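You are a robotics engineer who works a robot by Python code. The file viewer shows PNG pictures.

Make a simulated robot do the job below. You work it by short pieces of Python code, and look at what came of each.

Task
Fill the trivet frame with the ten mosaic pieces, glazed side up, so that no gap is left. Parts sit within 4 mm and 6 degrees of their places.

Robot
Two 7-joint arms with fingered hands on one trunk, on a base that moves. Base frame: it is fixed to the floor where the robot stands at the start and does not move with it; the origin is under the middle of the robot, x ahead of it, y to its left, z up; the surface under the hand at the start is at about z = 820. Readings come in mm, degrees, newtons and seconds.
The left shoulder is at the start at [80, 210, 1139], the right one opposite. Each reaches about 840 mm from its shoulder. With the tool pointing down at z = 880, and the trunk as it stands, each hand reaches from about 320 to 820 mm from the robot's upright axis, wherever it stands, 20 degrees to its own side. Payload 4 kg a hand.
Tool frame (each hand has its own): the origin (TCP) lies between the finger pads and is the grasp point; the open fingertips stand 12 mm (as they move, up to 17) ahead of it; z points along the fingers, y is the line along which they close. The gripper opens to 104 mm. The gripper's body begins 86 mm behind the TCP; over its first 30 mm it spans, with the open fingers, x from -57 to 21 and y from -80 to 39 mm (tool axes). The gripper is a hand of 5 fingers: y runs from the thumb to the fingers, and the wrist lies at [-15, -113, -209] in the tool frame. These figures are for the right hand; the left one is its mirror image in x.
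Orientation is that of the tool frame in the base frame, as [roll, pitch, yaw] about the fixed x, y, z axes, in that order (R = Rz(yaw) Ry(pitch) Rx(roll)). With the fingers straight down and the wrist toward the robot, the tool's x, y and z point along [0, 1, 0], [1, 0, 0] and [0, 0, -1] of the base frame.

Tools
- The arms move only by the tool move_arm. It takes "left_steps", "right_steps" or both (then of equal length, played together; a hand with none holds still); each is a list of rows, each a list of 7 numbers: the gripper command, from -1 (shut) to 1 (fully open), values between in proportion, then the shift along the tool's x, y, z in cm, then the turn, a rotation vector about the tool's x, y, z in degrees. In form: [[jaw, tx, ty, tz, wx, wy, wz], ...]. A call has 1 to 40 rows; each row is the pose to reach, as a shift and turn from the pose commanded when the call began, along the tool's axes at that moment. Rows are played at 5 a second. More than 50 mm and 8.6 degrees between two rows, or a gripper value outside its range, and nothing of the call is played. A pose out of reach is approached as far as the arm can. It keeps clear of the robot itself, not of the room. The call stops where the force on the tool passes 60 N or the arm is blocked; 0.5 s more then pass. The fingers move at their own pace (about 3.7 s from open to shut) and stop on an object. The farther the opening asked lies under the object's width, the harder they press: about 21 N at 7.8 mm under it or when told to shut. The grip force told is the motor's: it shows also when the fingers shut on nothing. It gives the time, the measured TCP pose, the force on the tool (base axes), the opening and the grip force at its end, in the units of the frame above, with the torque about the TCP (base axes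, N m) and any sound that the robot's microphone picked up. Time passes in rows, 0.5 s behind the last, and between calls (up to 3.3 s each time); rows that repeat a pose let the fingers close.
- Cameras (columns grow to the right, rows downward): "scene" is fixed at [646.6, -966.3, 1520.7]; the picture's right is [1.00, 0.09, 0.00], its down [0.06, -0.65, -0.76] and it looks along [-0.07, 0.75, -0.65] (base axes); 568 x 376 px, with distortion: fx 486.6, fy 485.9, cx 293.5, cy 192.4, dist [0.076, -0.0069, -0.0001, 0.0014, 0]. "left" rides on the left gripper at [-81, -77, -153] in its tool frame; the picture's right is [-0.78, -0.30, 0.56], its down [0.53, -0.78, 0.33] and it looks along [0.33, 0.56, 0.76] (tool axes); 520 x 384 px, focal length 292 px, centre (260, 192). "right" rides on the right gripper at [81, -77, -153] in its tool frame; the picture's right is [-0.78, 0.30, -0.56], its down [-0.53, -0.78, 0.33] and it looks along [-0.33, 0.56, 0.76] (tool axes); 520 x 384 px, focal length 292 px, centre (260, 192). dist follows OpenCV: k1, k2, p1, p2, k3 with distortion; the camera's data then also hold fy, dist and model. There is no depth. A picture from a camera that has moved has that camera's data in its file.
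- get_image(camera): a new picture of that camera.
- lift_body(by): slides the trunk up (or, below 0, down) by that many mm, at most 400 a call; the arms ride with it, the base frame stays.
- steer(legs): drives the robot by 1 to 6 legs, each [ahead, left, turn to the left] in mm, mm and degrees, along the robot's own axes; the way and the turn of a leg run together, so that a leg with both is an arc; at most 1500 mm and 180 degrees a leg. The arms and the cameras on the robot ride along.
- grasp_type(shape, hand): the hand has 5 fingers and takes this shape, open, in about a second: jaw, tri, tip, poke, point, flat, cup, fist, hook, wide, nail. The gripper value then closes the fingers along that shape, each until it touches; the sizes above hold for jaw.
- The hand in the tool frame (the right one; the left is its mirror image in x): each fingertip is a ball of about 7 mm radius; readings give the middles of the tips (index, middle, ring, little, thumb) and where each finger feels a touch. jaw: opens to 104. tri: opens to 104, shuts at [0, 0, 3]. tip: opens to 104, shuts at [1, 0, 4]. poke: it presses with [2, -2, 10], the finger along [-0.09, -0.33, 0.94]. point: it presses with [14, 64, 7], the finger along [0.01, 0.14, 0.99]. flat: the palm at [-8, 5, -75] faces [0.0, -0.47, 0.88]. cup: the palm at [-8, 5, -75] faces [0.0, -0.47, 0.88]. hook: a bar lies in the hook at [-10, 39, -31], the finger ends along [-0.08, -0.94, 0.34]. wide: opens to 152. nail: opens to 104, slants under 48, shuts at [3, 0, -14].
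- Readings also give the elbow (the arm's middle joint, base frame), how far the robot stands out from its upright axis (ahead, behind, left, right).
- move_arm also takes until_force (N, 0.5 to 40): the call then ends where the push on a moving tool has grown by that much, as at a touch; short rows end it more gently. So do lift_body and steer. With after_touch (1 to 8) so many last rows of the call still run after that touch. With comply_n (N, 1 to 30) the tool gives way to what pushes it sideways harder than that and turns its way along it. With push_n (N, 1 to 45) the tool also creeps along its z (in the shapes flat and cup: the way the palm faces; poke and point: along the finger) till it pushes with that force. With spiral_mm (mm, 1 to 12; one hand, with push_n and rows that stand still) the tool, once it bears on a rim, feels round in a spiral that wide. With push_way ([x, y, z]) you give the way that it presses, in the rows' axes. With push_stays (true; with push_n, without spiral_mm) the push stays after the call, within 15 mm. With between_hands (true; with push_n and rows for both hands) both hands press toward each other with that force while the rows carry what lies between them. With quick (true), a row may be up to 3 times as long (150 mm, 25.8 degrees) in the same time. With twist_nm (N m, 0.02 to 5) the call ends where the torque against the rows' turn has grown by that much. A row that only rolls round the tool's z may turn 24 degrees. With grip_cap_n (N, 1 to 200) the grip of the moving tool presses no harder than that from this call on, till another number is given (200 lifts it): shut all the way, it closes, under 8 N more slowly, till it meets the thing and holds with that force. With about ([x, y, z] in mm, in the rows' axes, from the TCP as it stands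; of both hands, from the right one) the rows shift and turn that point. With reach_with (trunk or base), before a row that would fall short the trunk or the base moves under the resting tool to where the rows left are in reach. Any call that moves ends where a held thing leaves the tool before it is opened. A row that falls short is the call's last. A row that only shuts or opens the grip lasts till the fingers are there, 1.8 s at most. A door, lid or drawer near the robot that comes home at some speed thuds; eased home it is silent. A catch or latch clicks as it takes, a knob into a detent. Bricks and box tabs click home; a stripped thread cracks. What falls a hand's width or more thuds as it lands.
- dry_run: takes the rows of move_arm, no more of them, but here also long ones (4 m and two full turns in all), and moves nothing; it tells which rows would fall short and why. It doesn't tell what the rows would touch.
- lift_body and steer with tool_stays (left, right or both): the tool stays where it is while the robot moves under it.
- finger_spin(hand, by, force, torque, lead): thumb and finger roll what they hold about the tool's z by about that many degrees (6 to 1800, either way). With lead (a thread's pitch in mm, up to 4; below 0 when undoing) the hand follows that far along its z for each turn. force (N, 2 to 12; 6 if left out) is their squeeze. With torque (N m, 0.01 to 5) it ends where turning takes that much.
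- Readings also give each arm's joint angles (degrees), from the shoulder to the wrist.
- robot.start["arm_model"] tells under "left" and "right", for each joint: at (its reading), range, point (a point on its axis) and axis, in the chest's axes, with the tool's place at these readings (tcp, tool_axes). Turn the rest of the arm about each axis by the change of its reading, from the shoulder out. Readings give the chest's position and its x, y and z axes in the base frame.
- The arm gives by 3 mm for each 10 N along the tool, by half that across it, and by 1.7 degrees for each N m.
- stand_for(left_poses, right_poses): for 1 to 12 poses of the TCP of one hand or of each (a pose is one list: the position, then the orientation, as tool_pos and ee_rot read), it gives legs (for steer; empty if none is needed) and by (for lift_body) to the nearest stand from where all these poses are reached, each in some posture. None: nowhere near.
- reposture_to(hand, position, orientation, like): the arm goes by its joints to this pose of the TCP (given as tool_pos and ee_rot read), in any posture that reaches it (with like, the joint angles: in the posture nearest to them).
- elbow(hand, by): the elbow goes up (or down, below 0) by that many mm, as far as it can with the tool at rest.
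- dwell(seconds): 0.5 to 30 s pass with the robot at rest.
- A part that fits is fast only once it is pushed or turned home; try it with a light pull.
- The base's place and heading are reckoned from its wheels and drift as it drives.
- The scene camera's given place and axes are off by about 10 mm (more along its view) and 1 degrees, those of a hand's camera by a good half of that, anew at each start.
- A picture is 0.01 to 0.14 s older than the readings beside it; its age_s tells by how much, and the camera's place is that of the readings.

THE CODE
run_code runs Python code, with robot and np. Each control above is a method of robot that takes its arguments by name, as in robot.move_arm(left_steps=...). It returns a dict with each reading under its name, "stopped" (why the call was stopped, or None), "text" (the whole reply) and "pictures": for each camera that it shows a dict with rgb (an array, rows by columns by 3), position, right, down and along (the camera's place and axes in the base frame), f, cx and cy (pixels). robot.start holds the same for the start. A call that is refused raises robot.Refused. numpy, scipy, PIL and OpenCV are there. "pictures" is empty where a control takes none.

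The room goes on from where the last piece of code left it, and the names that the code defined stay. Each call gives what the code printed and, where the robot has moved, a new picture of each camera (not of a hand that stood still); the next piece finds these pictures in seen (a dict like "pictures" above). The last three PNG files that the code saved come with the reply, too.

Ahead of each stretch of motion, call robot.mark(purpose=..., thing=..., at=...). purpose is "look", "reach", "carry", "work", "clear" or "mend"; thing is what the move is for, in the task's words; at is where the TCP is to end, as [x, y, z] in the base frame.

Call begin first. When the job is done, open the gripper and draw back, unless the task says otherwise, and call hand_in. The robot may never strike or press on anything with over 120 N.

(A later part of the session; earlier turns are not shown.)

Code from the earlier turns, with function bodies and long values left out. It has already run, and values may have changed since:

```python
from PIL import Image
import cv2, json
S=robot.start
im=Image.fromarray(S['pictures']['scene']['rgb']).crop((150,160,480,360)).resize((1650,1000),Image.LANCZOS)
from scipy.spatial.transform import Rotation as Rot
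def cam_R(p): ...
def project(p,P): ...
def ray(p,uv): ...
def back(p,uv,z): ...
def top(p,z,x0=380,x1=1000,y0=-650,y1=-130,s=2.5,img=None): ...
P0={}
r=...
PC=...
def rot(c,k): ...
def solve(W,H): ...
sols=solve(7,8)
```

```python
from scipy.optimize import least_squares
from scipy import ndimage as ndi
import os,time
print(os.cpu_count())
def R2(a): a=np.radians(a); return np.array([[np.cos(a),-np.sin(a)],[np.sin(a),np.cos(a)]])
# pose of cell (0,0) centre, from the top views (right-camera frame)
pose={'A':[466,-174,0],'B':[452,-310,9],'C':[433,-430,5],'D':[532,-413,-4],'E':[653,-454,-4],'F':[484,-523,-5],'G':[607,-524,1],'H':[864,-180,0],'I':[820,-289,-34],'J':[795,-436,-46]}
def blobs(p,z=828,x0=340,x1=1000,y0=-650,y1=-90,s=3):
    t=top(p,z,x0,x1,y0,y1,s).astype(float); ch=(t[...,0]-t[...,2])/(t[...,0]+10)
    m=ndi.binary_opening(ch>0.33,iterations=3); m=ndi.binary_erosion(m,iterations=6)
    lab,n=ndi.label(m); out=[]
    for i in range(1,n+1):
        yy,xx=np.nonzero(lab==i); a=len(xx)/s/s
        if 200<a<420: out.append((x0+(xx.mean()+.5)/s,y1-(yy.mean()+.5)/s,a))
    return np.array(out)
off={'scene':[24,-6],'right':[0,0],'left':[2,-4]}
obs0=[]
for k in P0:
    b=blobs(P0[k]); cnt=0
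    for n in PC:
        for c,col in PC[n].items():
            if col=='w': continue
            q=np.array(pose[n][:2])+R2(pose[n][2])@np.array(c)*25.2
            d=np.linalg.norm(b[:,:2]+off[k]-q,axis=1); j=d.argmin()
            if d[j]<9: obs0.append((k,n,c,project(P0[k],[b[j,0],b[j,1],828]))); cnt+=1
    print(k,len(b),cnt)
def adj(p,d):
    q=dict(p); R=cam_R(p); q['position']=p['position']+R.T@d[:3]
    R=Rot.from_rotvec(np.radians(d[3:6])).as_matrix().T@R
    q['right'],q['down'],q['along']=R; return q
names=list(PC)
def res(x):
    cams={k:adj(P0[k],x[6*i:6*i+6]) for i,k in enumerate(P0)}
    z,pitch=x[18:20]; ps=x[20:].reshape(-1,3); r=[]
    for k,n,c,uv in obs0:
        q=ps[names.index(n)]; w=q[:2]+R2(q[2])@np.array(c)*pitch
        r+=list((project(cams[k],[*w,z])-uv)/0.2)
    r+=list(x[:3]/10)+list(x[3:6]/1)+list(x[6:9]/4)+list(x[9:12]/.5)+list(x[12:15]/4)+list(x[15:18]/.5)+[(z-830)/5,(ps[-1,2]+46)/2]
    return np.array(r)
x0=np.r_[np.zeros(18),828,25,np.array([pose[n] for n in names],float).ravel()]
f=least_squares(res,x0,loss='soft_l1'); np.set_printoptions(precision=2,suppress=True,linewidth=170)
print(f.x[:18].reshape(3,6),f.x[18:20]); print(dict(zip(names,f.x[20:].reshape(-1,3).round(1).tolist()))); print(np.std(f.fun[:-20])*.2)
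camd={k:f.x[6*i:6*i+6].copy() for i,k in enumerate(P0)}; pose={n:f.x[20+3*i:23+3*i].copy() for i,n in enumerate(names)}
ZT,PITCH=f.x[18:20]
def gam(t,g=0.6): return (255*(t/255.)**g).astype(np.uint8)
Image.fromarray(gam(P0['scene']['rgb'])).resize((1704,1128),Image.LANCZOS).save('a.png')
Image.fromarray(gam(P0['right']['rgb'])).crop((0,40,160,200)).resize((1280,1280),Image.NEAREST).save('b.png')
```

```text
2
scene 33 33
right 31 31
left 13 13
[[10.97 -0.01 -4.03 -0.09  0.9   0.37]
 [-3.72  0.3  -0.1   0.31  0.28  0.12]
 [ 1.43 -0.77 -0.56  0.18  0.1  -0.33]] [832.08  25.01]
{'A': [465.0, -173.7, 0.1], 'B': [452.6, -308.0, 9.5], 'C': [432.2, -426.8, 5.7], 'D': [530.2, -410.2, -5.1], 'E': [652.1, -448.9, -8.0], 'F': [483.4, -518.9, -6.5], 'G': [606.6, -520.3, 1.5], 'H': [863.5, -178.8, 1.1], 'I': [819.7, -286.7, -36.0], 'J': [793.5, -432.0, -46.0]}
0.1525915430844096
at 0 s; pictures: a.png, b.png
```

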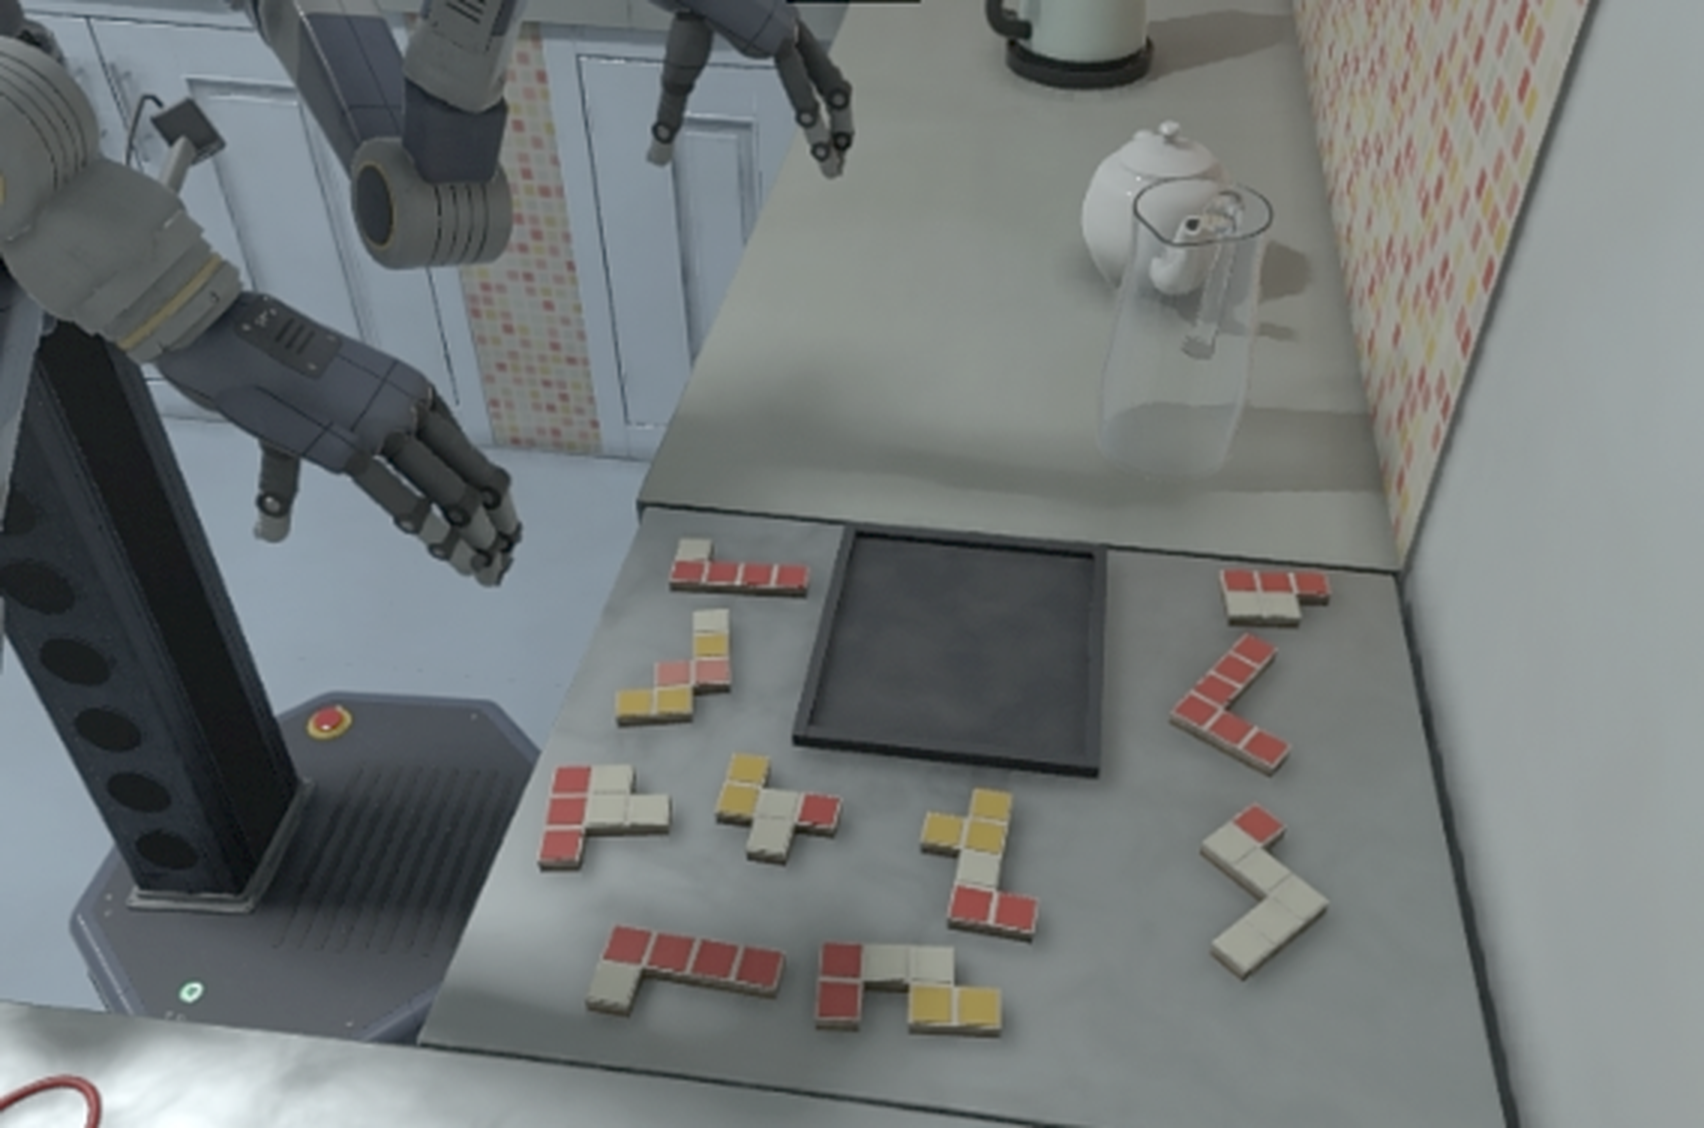

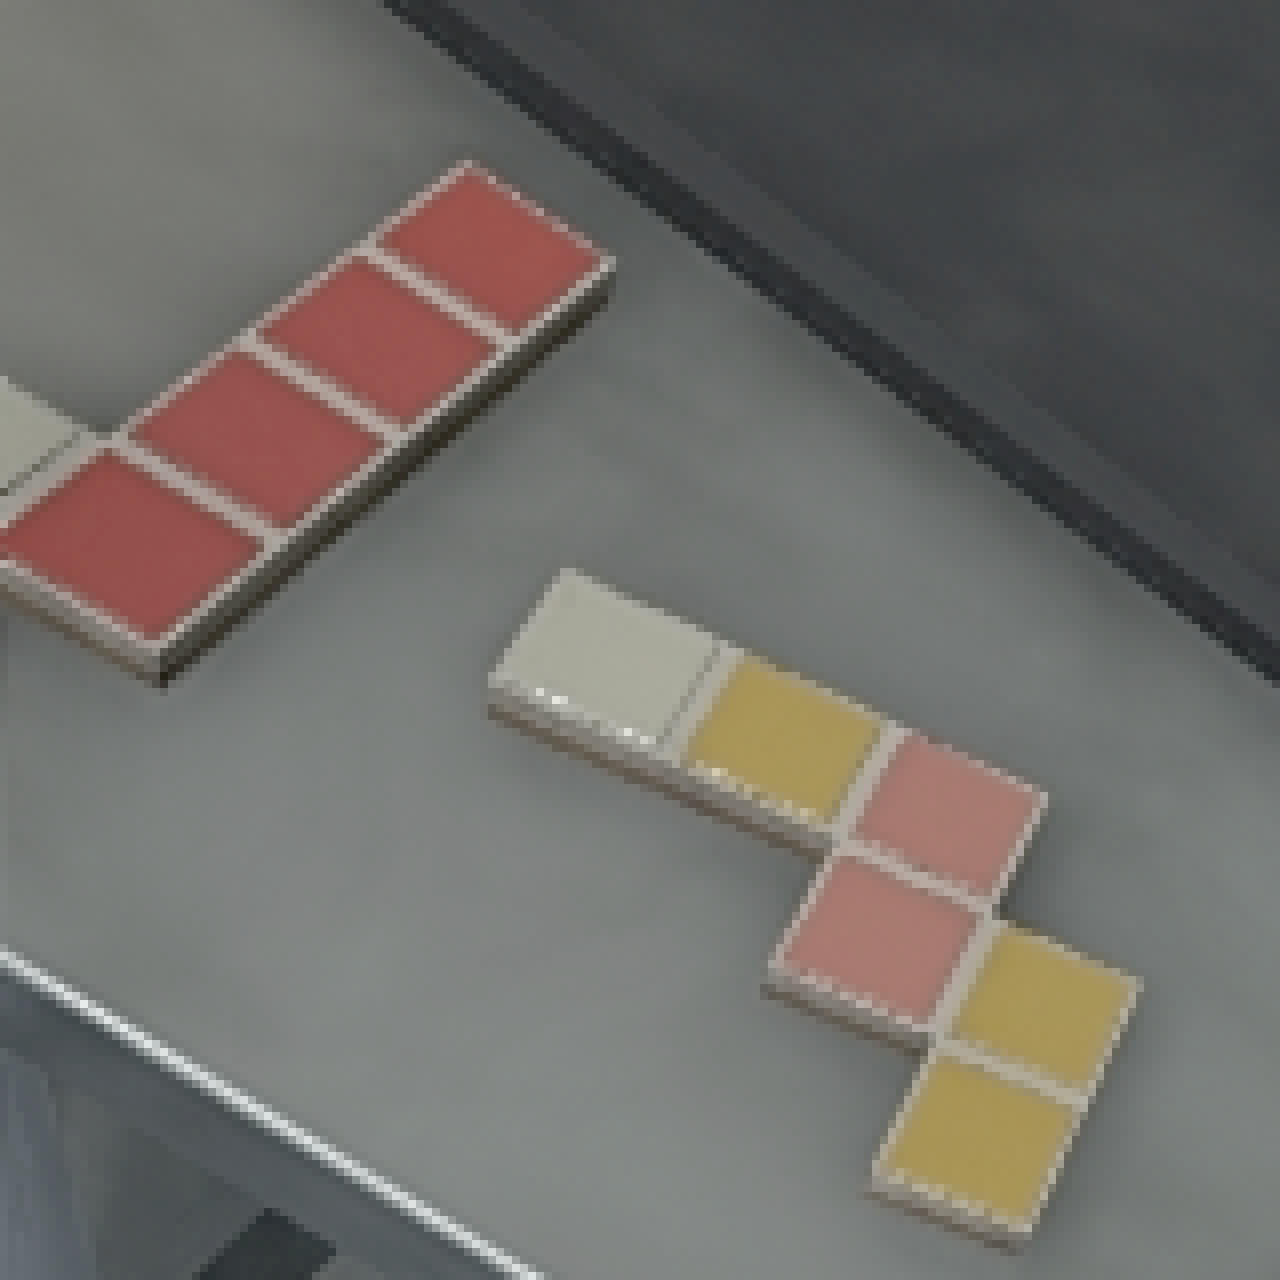

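```python
try:
    import matplotlib; matplotlib.use('Agg'); import matplotlib.pyplot as plt; HAVE=True
except Exception as e: print(e); HAVE=False
C0={k:adj(P0[k],camd[k]) for k in P0}
def rect(p,org,ang,z,u0,u1,v0,v1,s=5,interp=cv2.INTER_CUBIC):
    us=u0+(np.arange(int((u1-u0)*s))+.5)/s; vs=v1-(np.arange(int((v1-v0)*s))+.5)/s
    U,V=np.meshgrid(us,vs); W=np.stack([U,V],-1)@R2(ang).T+np.asarray(org)[:2]
    uv=project(p,np.dstack([W,np.full_like(U,z)])).astype(np.float32)
    return cv2.remap(p['rgb'],uv[...,0],uv[...,1],interp),us,vs
FR=np.array([663.,-231.,-3.3])
ims=[gam(rect(C0[k],FR,FR[2],832,-120,120,-130,130,2.5)[0],.5) for k in C0]
Image.fromarray(np.hstack(ims)).save('a.png')
sc=C0['scene']
print('jug base',back(sc,[[1165/3,440/3]],830),'jug rim', back(sc,[[1203/3,210/3]],1040), back(C0['left'],[[186,87]],1040), back(C0['left'],[[255,148]],830))
print('wall',back(sc,[[1398/3,573/3],[1505/3,1120/3]],821))
print('table front',back(sc,[[643/3,512/3],[420/3,1043/3],[0,1002/3]],821))
for z in (150,200,250): print('base',z,back(sc,np.array([[330,692],[495,703],[72,915],[370,1040]])/3,z))
def plot(curves,fn,W=1500,H=260):
    out=[]
    for title,x,ys in curves:
        im=np.full((H,W,3),255,np.uint8); lo=min(np.min(y) for y in ys); hi=max(np.max(y) for y in ys)
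        X=lambda v:((v-x.min())/(x.max()-x.min())*(W-1))
        for g in range(int(np.ceil(x.min())),int(x.max())+1):
            cv2.line(im,(int(X(g)),0),(int(X(g)),H),(225,225,225) if g%5 else (150,150,150))
            if g%5==0: cv2.putText(im,str(g),(int(X(g))+2,H-4),0,.45,(0,0,0))
        for y,c in zip(ys,[(255,0,0),(0,150,0),(0,0,255),(200,0,200),(0,0,0)]):
            cv2.polylines(im,[np.c_[X(x),H-20-(y-lo)/(hi-lo+1e-9)*(H-40)].astype(np.int32)],False,c,1,cv2.LINE_AA)
        cv2.putText(im,f'{title} {lo:.0f}..{hi:.0f}',(5,15),0,.55,(0,0,0)); im[-1]=0; out.append(im)
    Image.fromarray(np.vstack(out)).save(fn)
cur=[]
for t,(u0,u1,v0,v1),ax in [('near',(-112,-75,-30,60),0),('far',(75,112,-60,40),0),('left',(-70,0,88,125),1),('right',(0,70,-125,-88),1)]:
    ys=[]
    for k in C0:
        im,us,vs=rect(C0[k],FR,FR[2],832,u0,u1,v0,v1,8); ys.append(im.astype(float).mean(2).mean(ax))
    cur.append((t,us if ax==0 else vs,ys))
plot(cur,'b.png')
ims=[gam(rect(C0[k],pose['A'],pose['A'][2],832,-25,100,-28,45,6)[0],.6) for k in C0]
Image.fromarray(np.vstack(ims)).save('c.png')
```

```text
No module named 'matplotlib'
jug base [[823.95  18.93 830.  ]] jug rim [[ 820.71    2.56 1040.  ]] [[ 791.05   12.4  1040.  ]] [[821.62  31.88 830.  ]]
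wall [[ 982.25 -124.9   821.  ]
 [ 949.59 -554.44  821.  ]]
table front [[ 416.37  -95.41  821.  ]
 [ 387.39 -554.4   821.  ]
 [ 157.89 -542.2   821.  ]]
base 150 [[-145.04  332.61  150.  ]
 [  72.23  327.88  150.  ]
 [-300.7   -24.95  150.  ]
 [  76.71 -158.47  150.  ]]
base 200 [[-115.81  285.25  200.  ]
 [  93.55  280.69  200.  ]
 [-265.81  -59.3   200.  ]
 [  97.86 -187.96  200.  ]]
base 250 [[ -86.58  237.88  250.  ]
 [ 114.87  233.5   250.  ]
 [-230.91  -93.65  250.  ]
 [ 119.02 -217.44  250.  ]]
at 0 s; pictures: a.png, b.png, c.png
```

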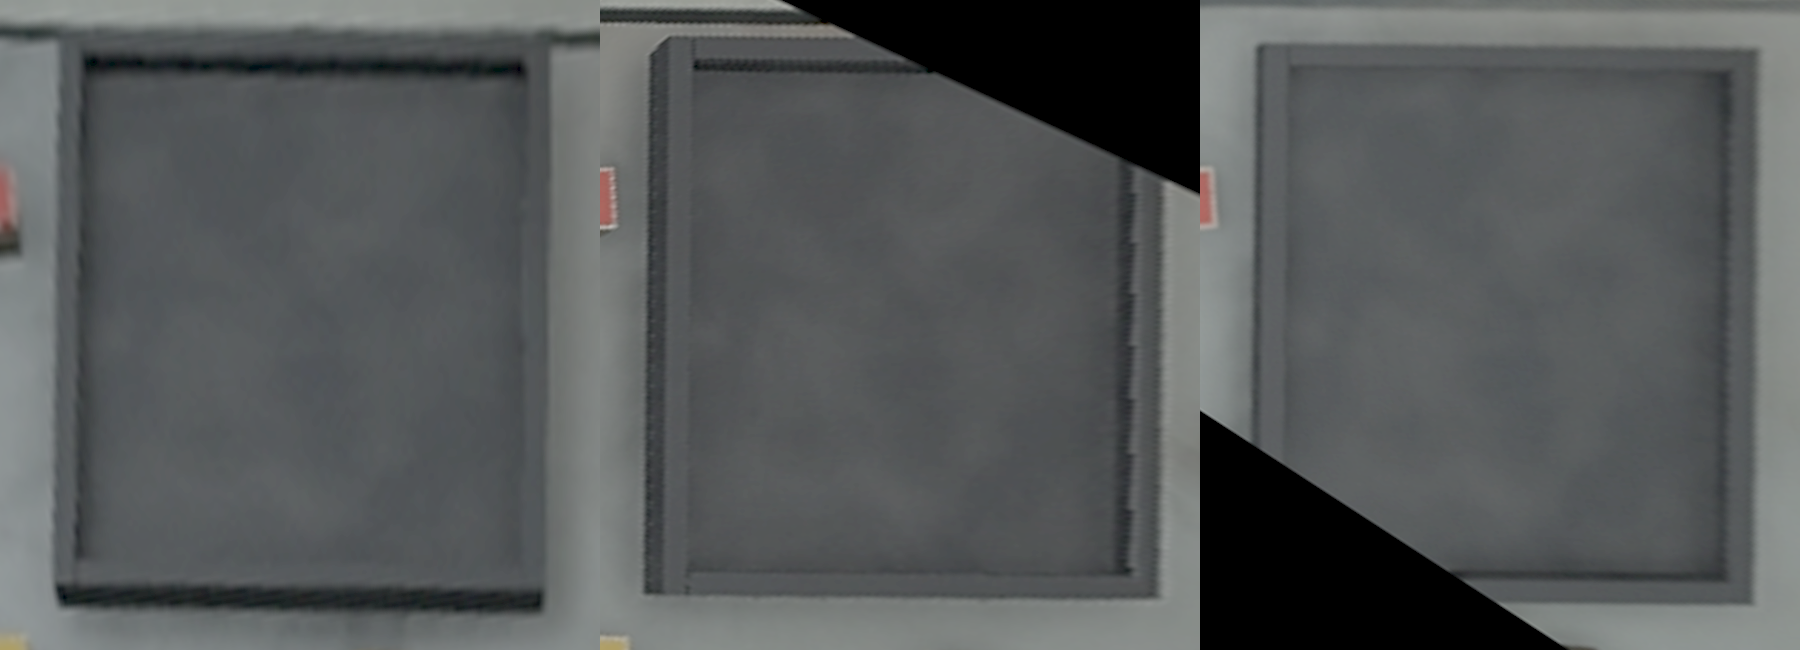

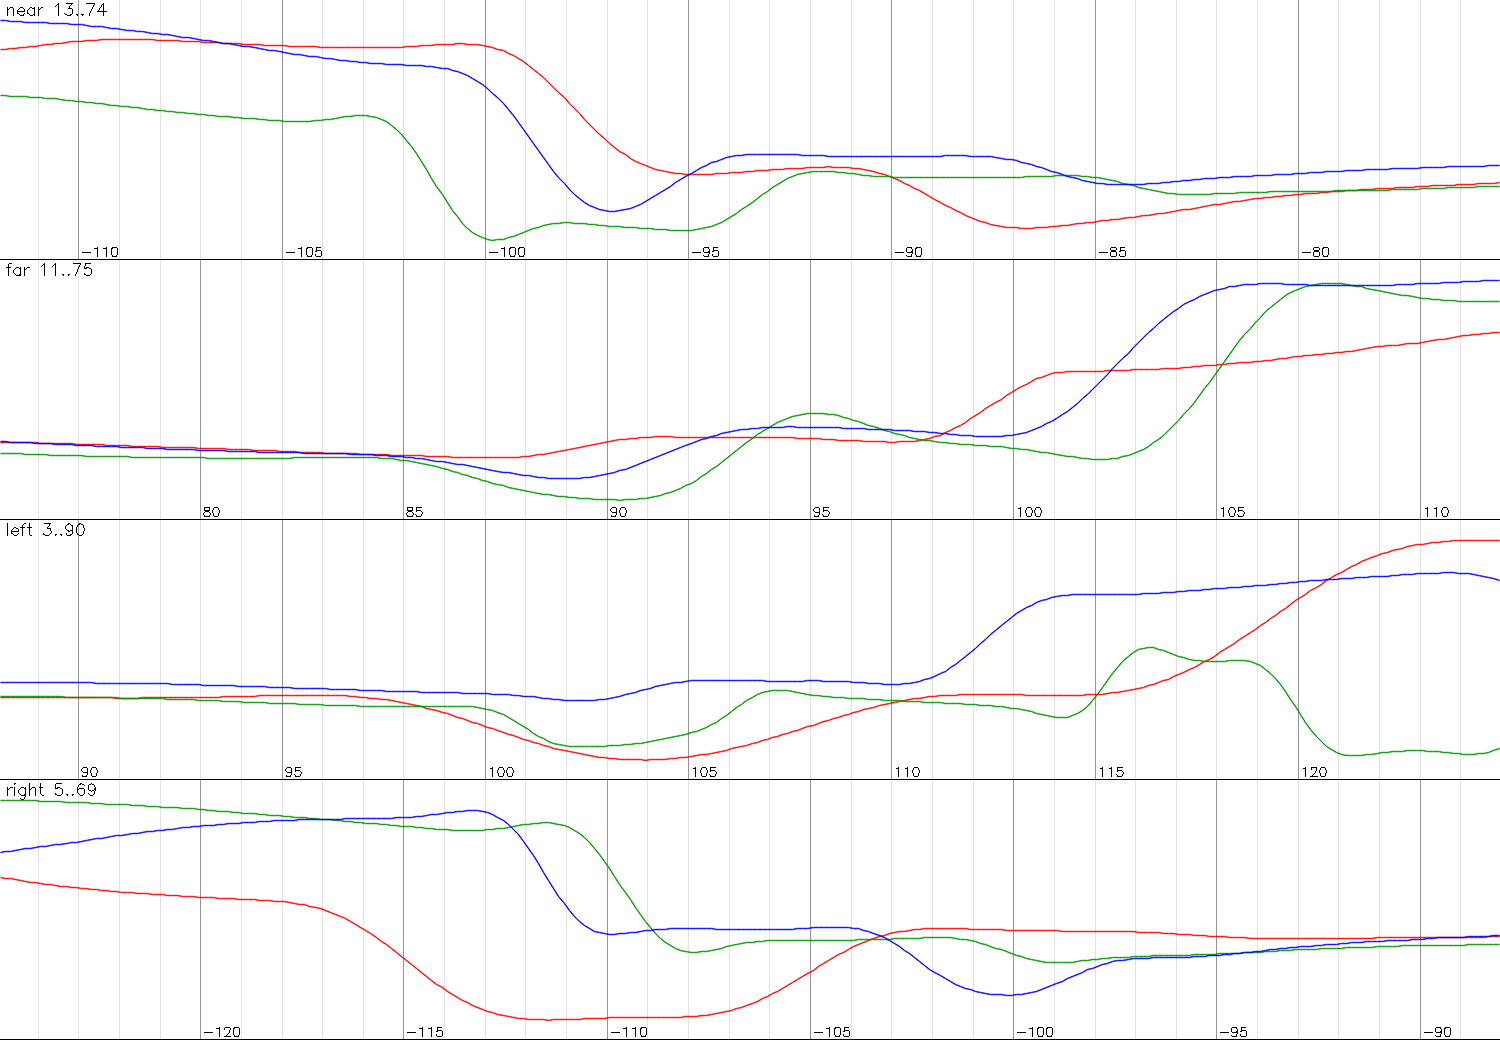

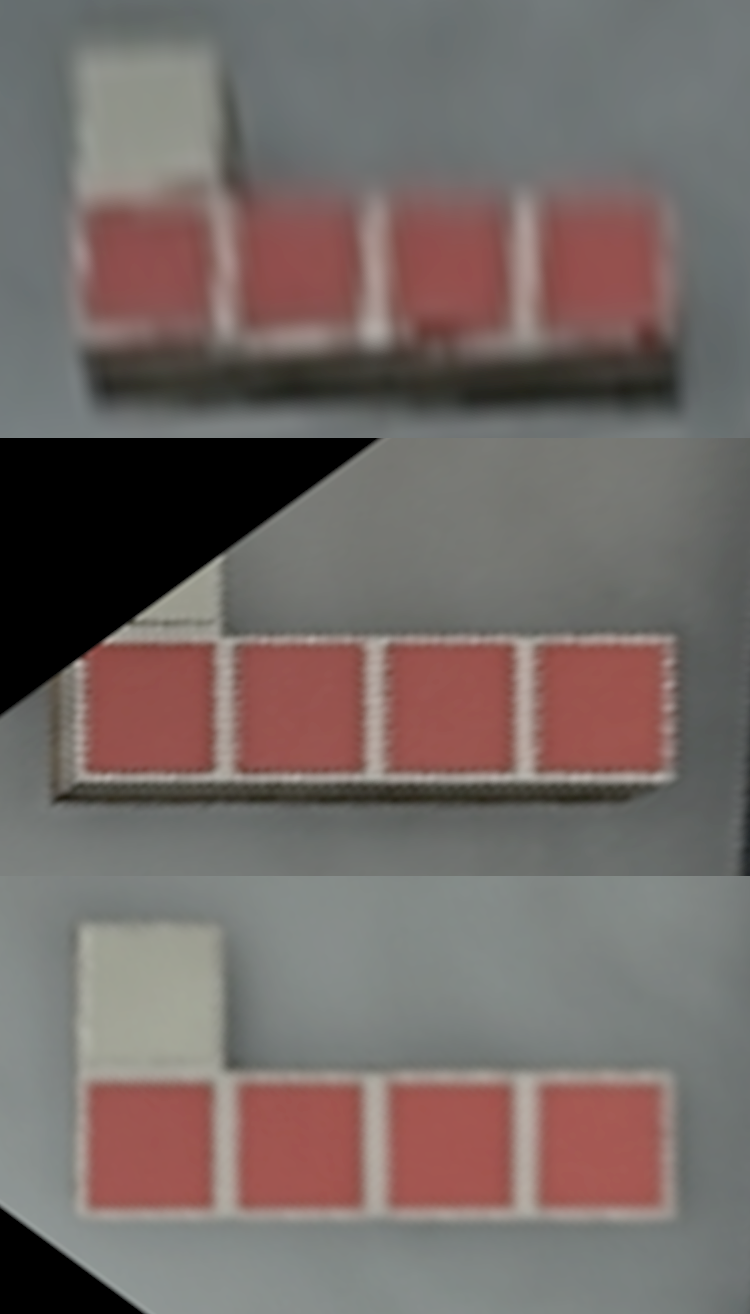

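```python
AM=S['arm_model']
def fk(q,side='right'):
    m=AM[side]; R=np.eye(3); t=np.zeros(3); pts=[]
    for i in range(7):
        a=np.array(m['axis'][i]); a=a/np.linalg.norm(a); p=np.array(m['point'][i]); pts.append(R@p+t)
        Ri=cv2.Rodrigues(a*np.radians(q[i]-m['at'][i]))[0]
        t=R@(p-Ri@p)+t; R=R@Ri
    return R@np.array(m['tcp'])+t, R@np.array(m['tool_axes']).T, np.array(pts)
def Rdown(psi): return Rot.from_euler('xyz',[180,0,90+psi],degrees=True).as_matrix()
def Rz(a): return Rot.from_euler('z',a,degrees=True).as_matrix()
RNG=np.array(AM['right']['range'])
def ik(p,R,base,q0,w=0.02):
    Rb=Rz(base[2]); c=np.array([base[0],base[1],base[3]]); pl=Rb.T@(p-c); Rl=Rb.T@R
    def r(q):
        t,Rr,_=fk(q); return np.r_[t-pl,300*cv2.Rodrigues(Rr@Rl.T)[0].ravel(),w*(q-q0)]
    f=least_squares(r,np.clip(q0,RNG[:,0]+3.1,RNG[:,1]-3.1),bounds=(RNG[:,0]+3,RNG[:,1]-3),max_nfev=40)
    return f.x,np.linalg.norm(f.fun[:6]),fk(f.x)[2]@Rb.T+c
SOL={e[0]:e[1:4] for e in sols[0]}
def cell2w(c,FRp=None):
    F=FR if FRp is None else FRp
    return F[:2]+R2(F[2])@((np.array(c,float)-[3,3.5])*25)
# grasp: centre in frame cells, heading in the frame, width in cells
GR={'H':((4.5,6.12),0,2),'I':((0,6.12),0,1),'J':((1.2,5),90,3),'E':((4.88,5),90,1),'F':((6,2.85),0,1),'C':((4.5,0.88),0,2),'D':((2.5,1.12),0,2),'G':((1.5,1.8),0,2),'A':((0,1.8),0,1),'B':((2.5,3.88),0,2)}
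def grasp_local(n):
    k,ox,oy=SOL[n]; c,h,w=GR[n]
    return R2(-90*k)@(np.array(c)-[ox,oy])*25,h-90*k,w
def wrap(a): return (a+180)%360-180
poses=[]
for n in GR:
    g,h,w=grasp_local(n); pp=pose[n][:2]+R2(pose[n][2])@g
    poses.append((n+' pick',np.r_[pp,836],wrap(pose[n][2]+h))); poses.append((n+' put',np.r_[cell2w(GR[n][0]),846],wrap(FR[2]+GR[n][1])))
print(robot.stand_for(right_poses=[[*p,180,0,90+a] for _,p,a in poses[:12]])['text'])
for base in [(85,-90,22,1139)]:
    q=np.array(AM['right']['at'])
    for nm,p,a in poses:
        q,e,pts=ik(p,Rdown(a),base,0.7*q+0.3*np.array([40,70,-50,80,60,-70,0]))
        print(nm,p.round(),round(a),'err',round(e,1),q.round(),'elb',pts[3].round(),'wr',pts[5].round(),'d',np.linalg.norm(pts[5]-pts[1]).round())
    t,R,pts=fk(AM['left']['at'],'left'); print('left',(np.vstack([pts,t])@Rz(base[2]).T+[base[0],base[1],base[3]]).round())
for e in (2,10,20,30,60,120,147):
    q=np.array(AM['right']['at']); q[3]=e; pts=fk(q)[2]; print(e,np.linalg.norm(pts[5]-pts[1]).round())
```

```text
legs: [[75.0, -150.0, 0.0], [0.0, 0.0, 60.0]]
by: 0.0
H pick [ 876. -176.  836.] 1 err 0.0 [ 34.  67. -58.  45.  36. -60.  27.] elb [ 497. -329. 1013.] wr [ 763. -193. 1045.] d 540.0
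H put [ 704. -168.  846.] -3 err 0.0 [ 54.  48. -66.  96.  20. -86.  45.] elb [ 410. -383.  932.] wr [ 590. -176. 1055.] d 373.0
I pick [ 838. -300.  836.] 54 err 0.0 [ 45.  70. -36.  26.  67. -75. -66.] elb [ 485. -371. 1021.] wr [ 783. -400. 1045.] d 575.0
I put [ 592. -161.  846.] -3 err 0.1 [ 59.  25. -67. 119.   2. -98.  38.] elb [ 321. -342.  865.] wr [ 478. -170. 1055.] d 271.0
J pick [ 843. -419.  836.] -46 err 0.0 [ 48.  62. -42.  46.   8. -75.  51.] elb [ 461. -377.  984.] wr [ 754. -348. 1045.] d 536.0
J put [ 620. -191.  846.] 87 err 0.1 [ 64.  45. -53.  87.  73. -96. -59.] elb [ 378. -403.  921.] wr [ 629. -305. 1055.] d 406.0
E pick [ 681. -425.  836.] -8 err 0.0 [ 78.  35. -41.  93.  26. -82.  -0.] elb [ 313. -394.  886.] wr [ 566. -424. 1045.] d 384.0
E put [ 712. -196.  846.] 87 err 0.0 [ 48.  55. -41.  61.  70. -95. -70.] elb [ 443. -371.  957.] wr [ 721. -310. 1055.] d 496.0
F pick [ 515. -497.  836.] 84 err 1.6 [ 104.   56.  -59.   71.   85. -112.  -98.] elb [ 252. -498.  965.] wr [ 519. -612. 1045.] d 467.0
F put [ 737. -252.  846.] -3 err 0.0 [ 58.  43. -52.  90.  20. -82.  25.] elb [ 387. -381.  914.] wr [ 623. -260. 1055.] d 397.0
C pick [ 450. -387.  836.] -84 err 0.1 [  82.   -3.  -52.  131.  -42. -112.   54.] elb [ 207. -236.  841.] wr [ 424. -276. 1045.] d 213.0
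C put [ 697. -299.  846.] -3 err 0.0 [ 64.  35. -45.  98.  19. -85.  14.] elb [ 343. -371.  885.] wr [ 583. -307. 1055.] d 362.0
D pick [ 553. -400.  836.] 85 err 0.0 [  93.   46.  -52.   82.   77. -112.  -84.] elb [ 289. -457.  924.] wr [ 558. -514. 1045.] d 426.0
D put [ 647. -290.  846.] -3 err 0.0 [ 71.  27. -50. 110.  16. -89.  13.] elb [ 306. -358.  867.] wr [ 533. -298. 1055.] d 313.0
G pick [ 651. -507.  836.] -89 err 0.0 [  66.   43.  -40.   80.  -10. -107.   74.] elb [ 365. -398.  910.] wr [ 633. -394. 1045.] d 433.0
G put [ 623. -271.  846.] -3 err 0.0 [ 77.  26. -60. 115.  15. -91.  18.] elb [ 291. -365.  866.] wr [ 509. -280. 1055.] d 288.0
A pick [ 495. -174.  836.] 90 err 0.0 [  84.   28.  -67.  114.   67. -104.  -55.] elb [ 283. -381.  872.] wr [ 510. -287. 1045.] d 293.0
A put [ 586. -269.  846.] -3 err 0.0 [ 79.  15. -57. 123.   9. -94.  10.] elb [ 258. -321.  848.] wr [ 472. -278. 1055.] d 252.0
B pick [ 478. -291.  836.] 100 err 0.0 [ 102.   40.  -70.  106.   82. -112.  -77.] elb [ 249. -440.  904.] wr [ 512. -400. 1045.] d 327.0
B put [ 651. -221.  846.] -3 err 0.0 [ 65.  32. -60. 109.  13. -91.  30.] elb [ 336. -369.  881.] wr [ 537. -229. 1055.] d 315.0
left [[  77.  136. 1209.]
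 [  77.  136. 1139.]
 [ 153.   96. 1111.]
 [ 323.    2. 1028.]
 [ 351.   18. 1120.]
 [ 445.   33. 1301.]
 [ 485.   48. 1245.]
 [ 557.   61. 1092.]]
2 599.0
10 594.0
20 584.0
30 569.0
60 500.0
120 265.0
147 132.0
at 0 s; pictures: scene
```

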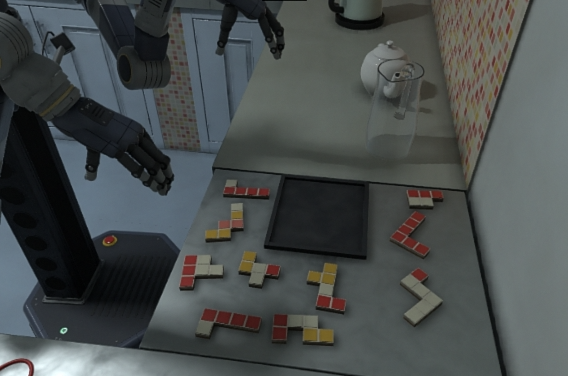

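```python
robot.mark(purpose='reach',thing='first mosaic piece (far left corner piece)',at=[876,-176,836])
r=robot.steer(legs=[[50,-151,32]]); print(r['text'])
if not r['stopped']:
    r=robot.lift_body(by=100,tool_stays='right'); print(r['stopped'],r['right_tool_pos'])
    r=robot.grasp_type(shape='tip',hand='right'); print(r['text'])
```

```text
clock: 2.0
left_tool_pos: [537.9, 80.3, 1089.7]
left_ee_rot: [180.0, 0.0, 120.1]
left_wrist_force: [-0.1, -0.4, 0.2]
left_ft_torque: [0.0, 0.0, -0.02]
left_width: 103.7
left_grip_force: 0.2
left_shape: jaw
left_fingertips: [[-5.5, 57.4, 2.9], [11.0, 59.4, 3.8], [27.7, 60.0, -0.1], [42.9, 57.2, -19.1], [0.5, -59.2, 1.7]]
left_joint angles: [-49.4, 71.8, 16.2, 85.1, -43.1, -115.5, 6.8]
left_elbow: [316.4, -11.2, 1027.0]
right_tool_pos: [609.1, -308.2, 1050.9]
right_ee_rot: [-179.9, -0.1, 120.3]
right_wrist_force: [-0.5, 0.2, 0.8]
right_ft_torque: [-0.04, 0.05, 0.03]
right_width: 103.9
right_grip_force: 0.1
right_shape: jaw
right_fingertips: [[6.6, 57.4, 3.1], [-11.3, 59.3, 4.1], [-28.5, 59.4, 0.4], [-42.4, 56.5, -18.5], [0.8, -58.7, 1.7]]
right_joint angles: [79.1, 64.3, -30.5, 112.9, 70.2, -115.4, 6.0]
right_elbow: [428.4, -482.2, 993.4]
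trunk travel left (down, up): [-514.0, 326.0]
robot x, y, heading: [90.2, -131.5, 30.5]
stands out: [574.0, 270.0, 300.0, 539.0]
chest position: [89.1, -136.3, 1139.0]
chest axes: [[0.8646, 0.5025, -0.0015], [-0.5025, 0.8646, 0.001], [0.0018, -0.0001, 1.0]]
None [609.8, -307.3, 1049.0]
clock: 5.2
left_tool_pos: [538.8, 79.9, 1188.1]
left_ee_rot: [180.0, 0.0, 120.1]
left_wrist_force: [-0.6, 0.3, 0.0]
left_ft_torque: [0.0, 0.05, 0.02]
left_width: 103.7
left_grip_force: 0.0
left_shape: jaw
left_fingertips: [[-5.5, 57.4, 2.9], [11.0, 59.4, 3.8], [27.7, 60.0, -0.1], [42.9, 57.2, -19.1], [0.5, -59.2, 1.7]]
left_joint angles: [-49.4, 71.8, 16.2, 85.1, -43.1, -115.4, 6.8]
left_elbow: [314.6, -10.2, 1125.6]
right_tool_pos: [609.6, -307.4, 1049.4]
right_ee_rot: [-179.9, -0.2, 120.2]
right_wrist_force: [0.0, -0.4, -0.1]
right_ft_torque: [0.01, 0.0, -0.03]
right_width: 97.6
right_grip_force: 0.0
right_shape: tip
right_fingertips: [[-0.1, 58.0, 1.8], [-9.8, -2.9, -43.6], [-24.9, -8.8, -50.0], [-36.8, -9.2, -56.0], [0.8, -58.7, 1.7]]
right_joint angles: [86.4, 44.1, -41.6, 118.3, 56.5, -106.3, -6.3]
right_elbow: [358.6, -449.1, 1012.7]
trunk travel left (down, up): [-614.0, 226.0]
robot x, y, heading: [90.2, -131.6, 30.5]
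stands out: [575.0, 270.0, 299.0, 484.0]
chest position: [91.9, -137.6, 1239.0]
chest axes: [[0.8647, 0.5023, -0.002], [-0.5023, 0.8647, 0.0017], [0.0026, -0.0005, 1.0]]
at 5 s; pictures: scene, right, left
```

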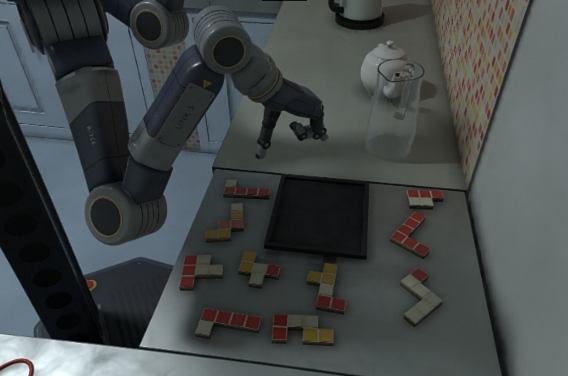

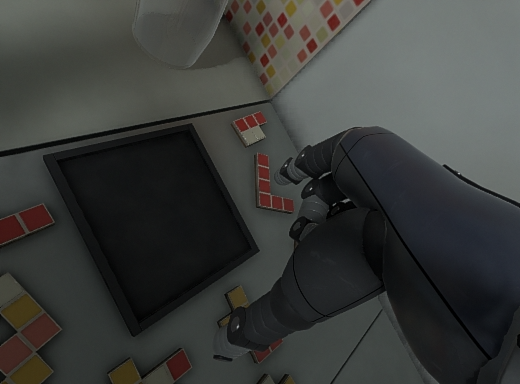

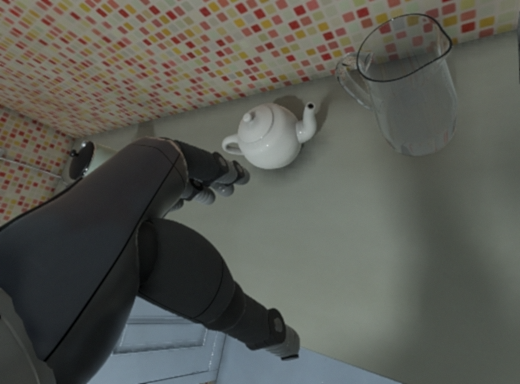

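```python
LAST=r
def tcp(r=None):
    r=r or LAST
    return np.array(r['right_tool_pos'],float),Rot.from_euler('xyz',r['right_ee_rot'],degrees=True).as_matrix()
def grab(cam,n=4):
    ps=[robot.get_image(camera=cam)['pictures'][cam] for _ in range(n)]
    p=dict(ps[-1]); p['flt']=np.mean([q['rgb'] for q in ps],0).astype(np.float32); p['rgb']=p['flt'].round().astype(np.uint8); return p
def rv(v): return cv2.Rodrigues(np.radians(np.asarray(v,float)))[0]
PAR={};PRI={}
def addpar(k,v,sig,mu=None):
    PAR[k]=np.array(v,float); PRI[k]=(np.array(v if mu is None else mu,float),np.ones(len(PAR[k]))*np.array(sig,float))
addpar('right',camd['right'],[4,4,4,.5,.5,.5],np.zeros(6)); addpar('left',camd['left'],[4,4,4,.5,.5,.5],np.zeros(6)); addpar('scene',camd['scene'],[10,10,15,1,1,1],np.zeros(6))
addpar('odo',[0,0,0],[10,10,2])
# tile top z on table, floor lift, tile half, body half, body dz
addpar('geo',[832,4,11,12.1,-0.3],[5,1.5,.5,.5,.4])
# rim top above tile top on table, inner half x, inner half y, rim width
addpar('fgeo',[3.5,88.5,101,10],[2,1,1,1])
for c in ('right','left','scene'): addpar('b'+c,[0,0,0],.2)
for n in PC: addpar(n+'0',pose[n],[30,30,20])
addpar('FR0',FR,[30,30,20])
STATE={n:n+'0' for n in PC}; STATE['FR']='FR0'
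KIND={n+'0':'table' for n in PC}; KIND['FR0']='frame'
VIEWS=[]
def view_T(v,P):
    if v['cam']=='scene': return np.eye(3),np.zeros(3)
    d=P[v['key']]; R=rv(d[3:]); c=v['tcp'][0]; t=c+d[:3]-R@c
    if v['ep']==0:
        o=P['odo']; Ro=rv([0,0,o[2]]); c=np.array([600,-300,0.]); R=Ro@R; t=Ro@(t-c)+c+[o[0],o[1],0]
    return R,t
def view_cam(v,P=PAR):
    p=v['pic']; d=P[v['cam']]; R=v['R0']; pos=p['position']+R.T@d[:3]; R=rv(d[3:]).T@R
    Rv,tv=view_T(v,P); q=dict(p); q['position']=Rv@pos+tv; q['right'],q['down'],q['along']=R@Rv.T; return q
def obj_T(v,s,P=PAR):
    k=KIND[s]; x=P[s]
    if k=='table': return rv([0,0,x[2]]),np.r_[x[:2],P['geo'][0]]
    if k=='in': return rv([0,0,x[2]]),np.r_[x[:2],P['geo'][0]+P['geo'][1]]
    if k=='frame': return rv([0,0,x[2]]),np.r_[x[:2],P['geo'][0]+P['fgeo'][0]]
    R=rv([x[4],x[5],0])@rv([0,0,x[2]]); t=np.array([x[0],x[1],x[3]])
    if k=='free': return R,t
    Rv,tv=view_T(v,P); c,Rt=v['tcp']; H=Rv@Rt@RD0.T   # hand frame: x toward index, z up
    return H@R,H@t+Rv@c+tv
RD0=Rdown(0)
DIRS=[(1,0),(0,1),(-1,0),(0,-1)]
def mk_edges(n):
    E=[] # base xy, normal, half length, type, colour
    if n=='FR':
        for d in DIRS:
            t=np.array([-d[1],d[0]]); L=96 if d[0] else 84
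            for a in np.arange(-L+12,L,24):
                E.append((*(t*a),*d,11,2,0)); E.append((*(t*a),*d,11,3,0))
    else:
        for c,col in PC[n].items():
            for d in DIRS:
                t=np.array([-d[1],d[0]])
                for a in (-4.5,4.5):
                    b=np.array(c)*25.+t*a
                    if col!='w': E.append((*b,*d,4.5,0,'wrpy'.index(col)))
                    if (c[0]+d[0],c[1]+d[1]) not in PC[n] and col=='w': E.append((*b,*d,4.5,1,0))
    return np.array(E,float)
EDG={n:mk_edges(n) for n in list(PC)+['FR']}
def edge_px(v,s,E,P=PAR):
    g=P['geo']; fg=P['fgeo']; ty=E[:,5].astype(int); nrm=E[:,2:4]
    inner=np.abs(nrm)@fg[1:3]
    o=np.choose(ty,[g[2],g[3],inner,inner+fg[3]]); z=np.where(ty==1,g[4],0.)
    m=np.c_[E[:,:2]+nrm*o[:,None],z]; t=np.c_[-nrm[:,1],nrm[:,0],0*z]*E[:,4:5]; n3=np.c_[nrm,0*z]
    R,tt=obj_T(v,s,P); cam=view_cam(v,P); W=np.stack([m,m-t,m+t,m+n3])@R.T+tt
    uv=project(cam,W); d=(uv[2]-uv[1])/2; nn=np.c_[-d[:,1],d[:,0]]; nn/=np.linalg.norm(nn,axis=1)[:,None]
    sc=((uv[3]-uv[0])*nn).sum(1); nn*=np.sign(sc)[:,None]
    face=((cam['position']-W[0])*(n3@R.T)).sum(1)/np.abs(cam['position'][2]-W[0][:,2]); front=(W[0]-cam['position'])@cam['along']>20
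    return uv[0],d,nn,np.abs(sc),face,front
def hand_mask(v):
    m=np.zeros(v['pic']['rgb'].shape[:2],np.uint8)
    if v['cam']=='right':
        c,R=v['tcp']; cam=adj(v['pic'],PAR['right']); T=project(cam,np.array(v['tips'])@R.T+c)
        cv2.fillPoly(m,[np.array([[520,200],[440,160],[375,122],[335,130],[298,190],[285,235],[285,270],[335,312],[385,305],[420,384],[520,384]])],1)
        for t,b in ((T[0],(335,160)),(T[4],(315,275))):
            cv2.circle(m,(int(t[0]),int(t[1])),14,1,-1)
            for a in np.linspace(.15,1,10):
                q=t+(np.array(b)-t)*a; cv2.circle(m,(int(q[0]),int(q[1])),int(15+16*a),1,-1)
    return m
def measure(v,rng=3.0,only=None):
    F=v['pic']['flt']; Hh,Ww=F.shape[:2]; lum=F.mean(2); CH=[lum,F[...,0]-F[...,1],F[...,0]-F[...,1],(F[...,0]+F[...,1])/2-F[...,2]*1.08]
    ss=np.arange(-rng-2,rng+2.01,.25)
    for n,s in v['st'].items():
        if only and n not in only: continue
        E=EDG[n]; m,d,nn,sc,face,front=edge_px(v,s,E); keep=[];pts=[];ws=[]
        for i,e in enumerate(E):
            if not front[i] or not(6<m[i,0]-abs(d[i,0]) and m[i,0]+abs(d[i,0])<Ww-7 and 6<m[i,1]-abs(d[i,1]) and m[i,1]+abs(d[i,1])<Hh-7): continue
            if any(v['mask'][int(q[1]),int(q[0])] for q in (m[i],m[i]-d[i],m[i]+d[i])): continue
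            ty=int(e[5]); al=np.linspace(-1,1,24); G=(m[i]+al[:,None,None]*d[i]+ss[None,:,None]*nn[i]).astype(np.float32)
            I=cv2.remap(CH[int(e[6])],G[...,0],G[...,1],cv2.INTER_CUBIC); L=cv2.remap(lum,G[...,0],G[...,1],cv2.INTER_LINEAR).mean(0)
            sg=-1; w=1.
            if ty==1:
                if KIND[s] in('in','free') and v['cam']=='scene': continue
                w=.7 if face[i]<0 else .3
                if KIND[s] in('in','free'): w*=.6
            if ty==2:
                sg=1
                if face[i]>-0.12: w=.4
            if ty==3:
                if face[i]<0: sg=1
                elif face[i]*11*sc[i]<2.5: continue
            def peak(pr):
                g=sg*ndi.gaussian_filter1d(pr,2,order=1)*4; gg=np.where(np.abs(ss)<=rng,g,-1e9); j=gg.argmax()
                if g[j]<g[j-1] or g[j]<g[j+1] or g[j]<=0: return None
                return ss[j]+.25*.5*(g[j-1]-g[j+1])/(g[j-1]-2*g[j]+g[j+1]-1e-9),g[j],j
            a,b,c=peak(I.mean(0)),peak(I[:12].mean(0)),peak(I[12:].mean(0))
            if not(a and b and c) or abs(b[0]-c[0])>.8 or min(b[1],c[1])<.55*max(b[1],c[1]): continue
            j=a[2]; rel=a[1]/(L[j]+3); ji=max(j-7,0); jo=min(j+7,len(ss)-1)
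            if rel<[.07,.08,.04,.08][ty]: continue
            if ty==0 and L[min(j+3,len(ss)-1)]<.85*L[ji]: continue
            if ty==1:
                q=m[i]+nn[i]*(a[0]-2.5); col=F[int(round(np.clip(q[1],0,Hh-1))),int(round(np.clip(q[0],0,Ww-1)))]
                if col[0]<col[2]*1.03 or col[0]>col[2]*1.4: continue
            if ty>=2:
                cr=cv2.remap(F,G[...,0],G[...,1],cv2.INTER_LINEAR).mean(0)[ji:jo+1]
                if (cr[:,0]-cr[:,2]).max()>9 or (ty==2 and rel>.6): continue
            keep.append(i); pts.append(m[i]+nn[i]*a[0]); ws.append(w)
        if len(keep)>=3: v['obs'][n]=(E[keep],np.array(pts),np.array(ws))
        else: v['obs'].pop(n,None)
def block_res(v,n,P):
    E,pts,w=v['obs'][n]; m,d,nn,sc,face,_=edge_px(v,v['st'][n],E,P); b=P['b'+v['cam']]; ty=E[:,5].astype(int)
    bias=np.choose(ty,[b[0],b[1],-b[2],np.where(face<0,-b[2],b[2])])
    return (((pts-m)*nn).sum(1)-bias)*w/0.25
def bundle(views=None,free=None,it=4):
    views=VIEWS if views is None else views
    bl=[]
    for v in views:
        for n in v['obs']:
            ks=[v['cam'],'b'+v['cam'],'geo',v['st'][n]]+(['fgeo'] if n=='FR' else [])+([v['key']] if v['cam']!='scene' else [])+(['odo'] if v['ep']==0 and v['cam']!='scene' else [])
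            ks=[k for k in ks if free is None or k in free]
            if ks: bl.append((v,n,ks))
    keys=sorted({k for b in bl for k in b[2]}); ix={}; N=0
    for k in keys: ix[k]=np.arange(N,N+len(PAR[k])); N+=len(PAR[k])
    if not N: return {}
    for _ in range(it):
        A=np.zeros((N,N)); g=np.zeros(N)
        for k in keys: mu,sg=PRI[k]; A[ix[k],ix[k]]+=1/sg**2; g[ix[k]]+=(PAR[k]-mu)/sg**2
        for v,n,ks in bl:
            r0=block_res(v,n,PAR); ck=(n,tuple(ks),id(v['obs'][n]))
            if _==0 or _==2 or v.get('J',{}).get(n,(None,))[0]!=ck:
                if v.get('old') and v.get('J',{}).get(n,(None,))[0]==ck: J=v['J'][n][1]
                else:
                    J=[]
                    for k in ks:
                        for j in range(len(PAR[k])):
                            Q=dict(PAR); Q[k]=PAR[k].copy(); Q[k][j]+=1e-3; J.append((block_res(v,n,Q)-r0)/1e-3)
                    J=np.array(J).T; v.setdefault('J',{})[n]=(ck,J)
            else: J=v['J'][n][1]
            c=max(1.5,1.5*np.median(np.abs(r0))); w=1/(1+(r0/c)**2); I=np.concatenate([ix[k] for k in ks])
            A[np.ix_(I,I)]+=J.T@(J*w[:,None]); g[I]+=J.T@(w*r0)
        dx=-np.linalg.solve(A,g)
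        for k in keys: PAR[k]=PAR[k]+dx[ix[k]]
    sd=np.sqrt(np.diag(np.linalg.inv(A))); return {k:sd[ix[k]] for k in keys}
def add_view(cam,pic,r,ep=1):
    if 'flt' not in pic: pic['flt']=pic['rgb'].astype(np.float32)
    v=dict(cam=cam,pic=pic,ep=ep,st=dict(STATE),obs={},key=f'v{len(VIEWS)}',R0=cam_R(pic))
    sd='left' if cam=='left' else 'right'
    v['tcp']=(np.array(r[sd+'_tool_pos'],float),Rot.from_euler('xyz',r[sd+'_ee_rot'],degrees=True).as_matrix()); v['tips']=r[sd+'_fingertips']
    addpar(v['key'],np.zeros(6),[.3,.3,.3,.1,.1,.1]); v['mask']=hand_mask(v); VIEWS.append(v); return v
def show(v,fn,box=None,s=3):
    im=gam(v['pic']['rgb'],.6); im=cv2.resize(im,None,fx=s,fy=s,interpolation=cv2.INTER_CUBIC); T=lambda q:tuple(int(a) for a in np.round(((np.array(q)+.5)*s-.5)*16))
    for n,st in v['st'].items():
        m,d,nn,sc,face,front=edge_px(v,st,EDG[n])
        for i in range(len(m)):
            if front[i] and np.abs(m[i]).max()<1000: cv2.line(im,T(m[i]-d[i]*.7),T(m[i]+d[i]*.7),(0,255,255),1,cv2.LINE_AA,4)
        if n in v['obs']:
            rr=block_res(v,n,PAR)
            for q,e in zip(v['obs'][n][1],rr): cv2.circle(im,T(q),32,(0,255,0) if abs(e)<2.5 else (255,0,255),-1,cv2.LINE_AA,4)
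    if box: im=im[box[1]*s:box[3]*s,box[0]*s:box[2]*s]
    Image.fromarray(im).save(fn)
def stats(v): return {n:(len(v['obs'][n][0]),round(float(np.median(np.abs(block_res(v,n,PAR)))*.25),2)) for n in v['obs']}
t0=time.time()
for k in P0: add_view(k,P0[k],S,0)
for rg in (2.5,1.5):
    for v in VIEWS: measure(v,rg)
    sd=bundle()
for v in VIEWS: print(stats(v))
for k in PAR: print(k,PAR[k],sd.get(k))
v=add_view('right',grab('right'),LAST); show(v,'a.png'); show(VIEWS[1],'b.png'); print(time.time()-t0)
```

```text
{'A': (34, 0.16), 'B': (34, 0.18), 'C': (34, 0.14), 'D': (26, 0.14), 'E': (37, 0.15), 'F': (34, 0.18), 'G': (36, 0.12), 'H': (29, 0.18), 'I': (46, 0.26), 'J': (30, 0.06), 'FR': (47, 0.1)}
{'A': (29, 0.07), 'B': (43, 0.09), 'C': (36, 0.07), 'D': (31, 0.06), 'E': (40, 0.12), 'F': (37, 0.13), 'G': (9, 0.06), 'I': (28, 0.22), 'J': (30, 0.06), 'FR': (29, 0.04)}
{'A': (38, 0.07), 'H': (32, 0.05), 'I': (45, 0.22), 'FR': (47, 0.12)}
right [-3.73  0.59  0.57  0.29  0.08  0.06] [2.78 2.78 2.62 0.21 0.16 0.27]
left [ 0.62 -2.82 -1.73 -0.19  0.3  -0.06] [2.72 2.87 2.62 0.23 0.18 0.28]
scene [ 7.02  1.31  4.24 -0.01  0.85  0.23] [7.56 4.36 4.94 0.06 0.51 0.44]
odo [-1.22 -1.17  0.07] [6.42 6.23 0.74]
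geo [833.82   4.    10.72  11.94  -0.6 ] [2.45 1.5  0.07 0.17 0.17]
fgeo [  4.34  87.83 100.79   9.11] [0.18 0.17 0.17 0.12]
bright [-0.11 -0.1   0.01] [0.05 0.1  0.09]
bleft [-0.24  0.05  0.06] [0.05 0.13 0.09]
bscene [-0.18 -0.1  -0.12] [0.04 0.09 0.06]
A0 [ 461.21 -175.36    0.31] [7.01 6.26 0.68]
B0 [ 449.15 -308.97    9.5 ] [6.22 6.29 0.68]
C0 [ 429.5  -427.04    5.96] [5.78 6.37 0.69]
D0 [ 526.43 -410.19   -4.95] [5.83 6.07 0.7 ]
E0 [ 647.16 -448.23   -7.68] [5.74 5.98 0.69]
F0 [ 480.26 -518.18   -6.3 ] [5.65 6.19 0.69]
G0 [ 602.29 -519.12    1.48] [5.65 5.98 0.7 ]
H0 [ 856.05 -179.98    1.54] [7.   6.59 0.74]
I0 [ 812.82 -286.93  -35.87] [6.34 6.39 0.68]
J0 [ 786.58 -430.62  -46.22] [5.79 6.29 0.72]
FR0 [ 658.9  -230.63   -3.85] [6.66 6.   0.67]
v0 [0. 0. 0. 0. 0. 0.] None
v1 [-0.01  0.01 -0.02 -0.   -0.02  0.  ] [0.3 0.3 0.3 0.1 0.1 0.1]
v2 [ 0.01 -0.01  0.01 -0.01  0.01  0.01] [0.3 0.3 0.3 0.1 0.1 0.1]
7.199371814727783
at 8 s; pictures: a.png, b.png
```

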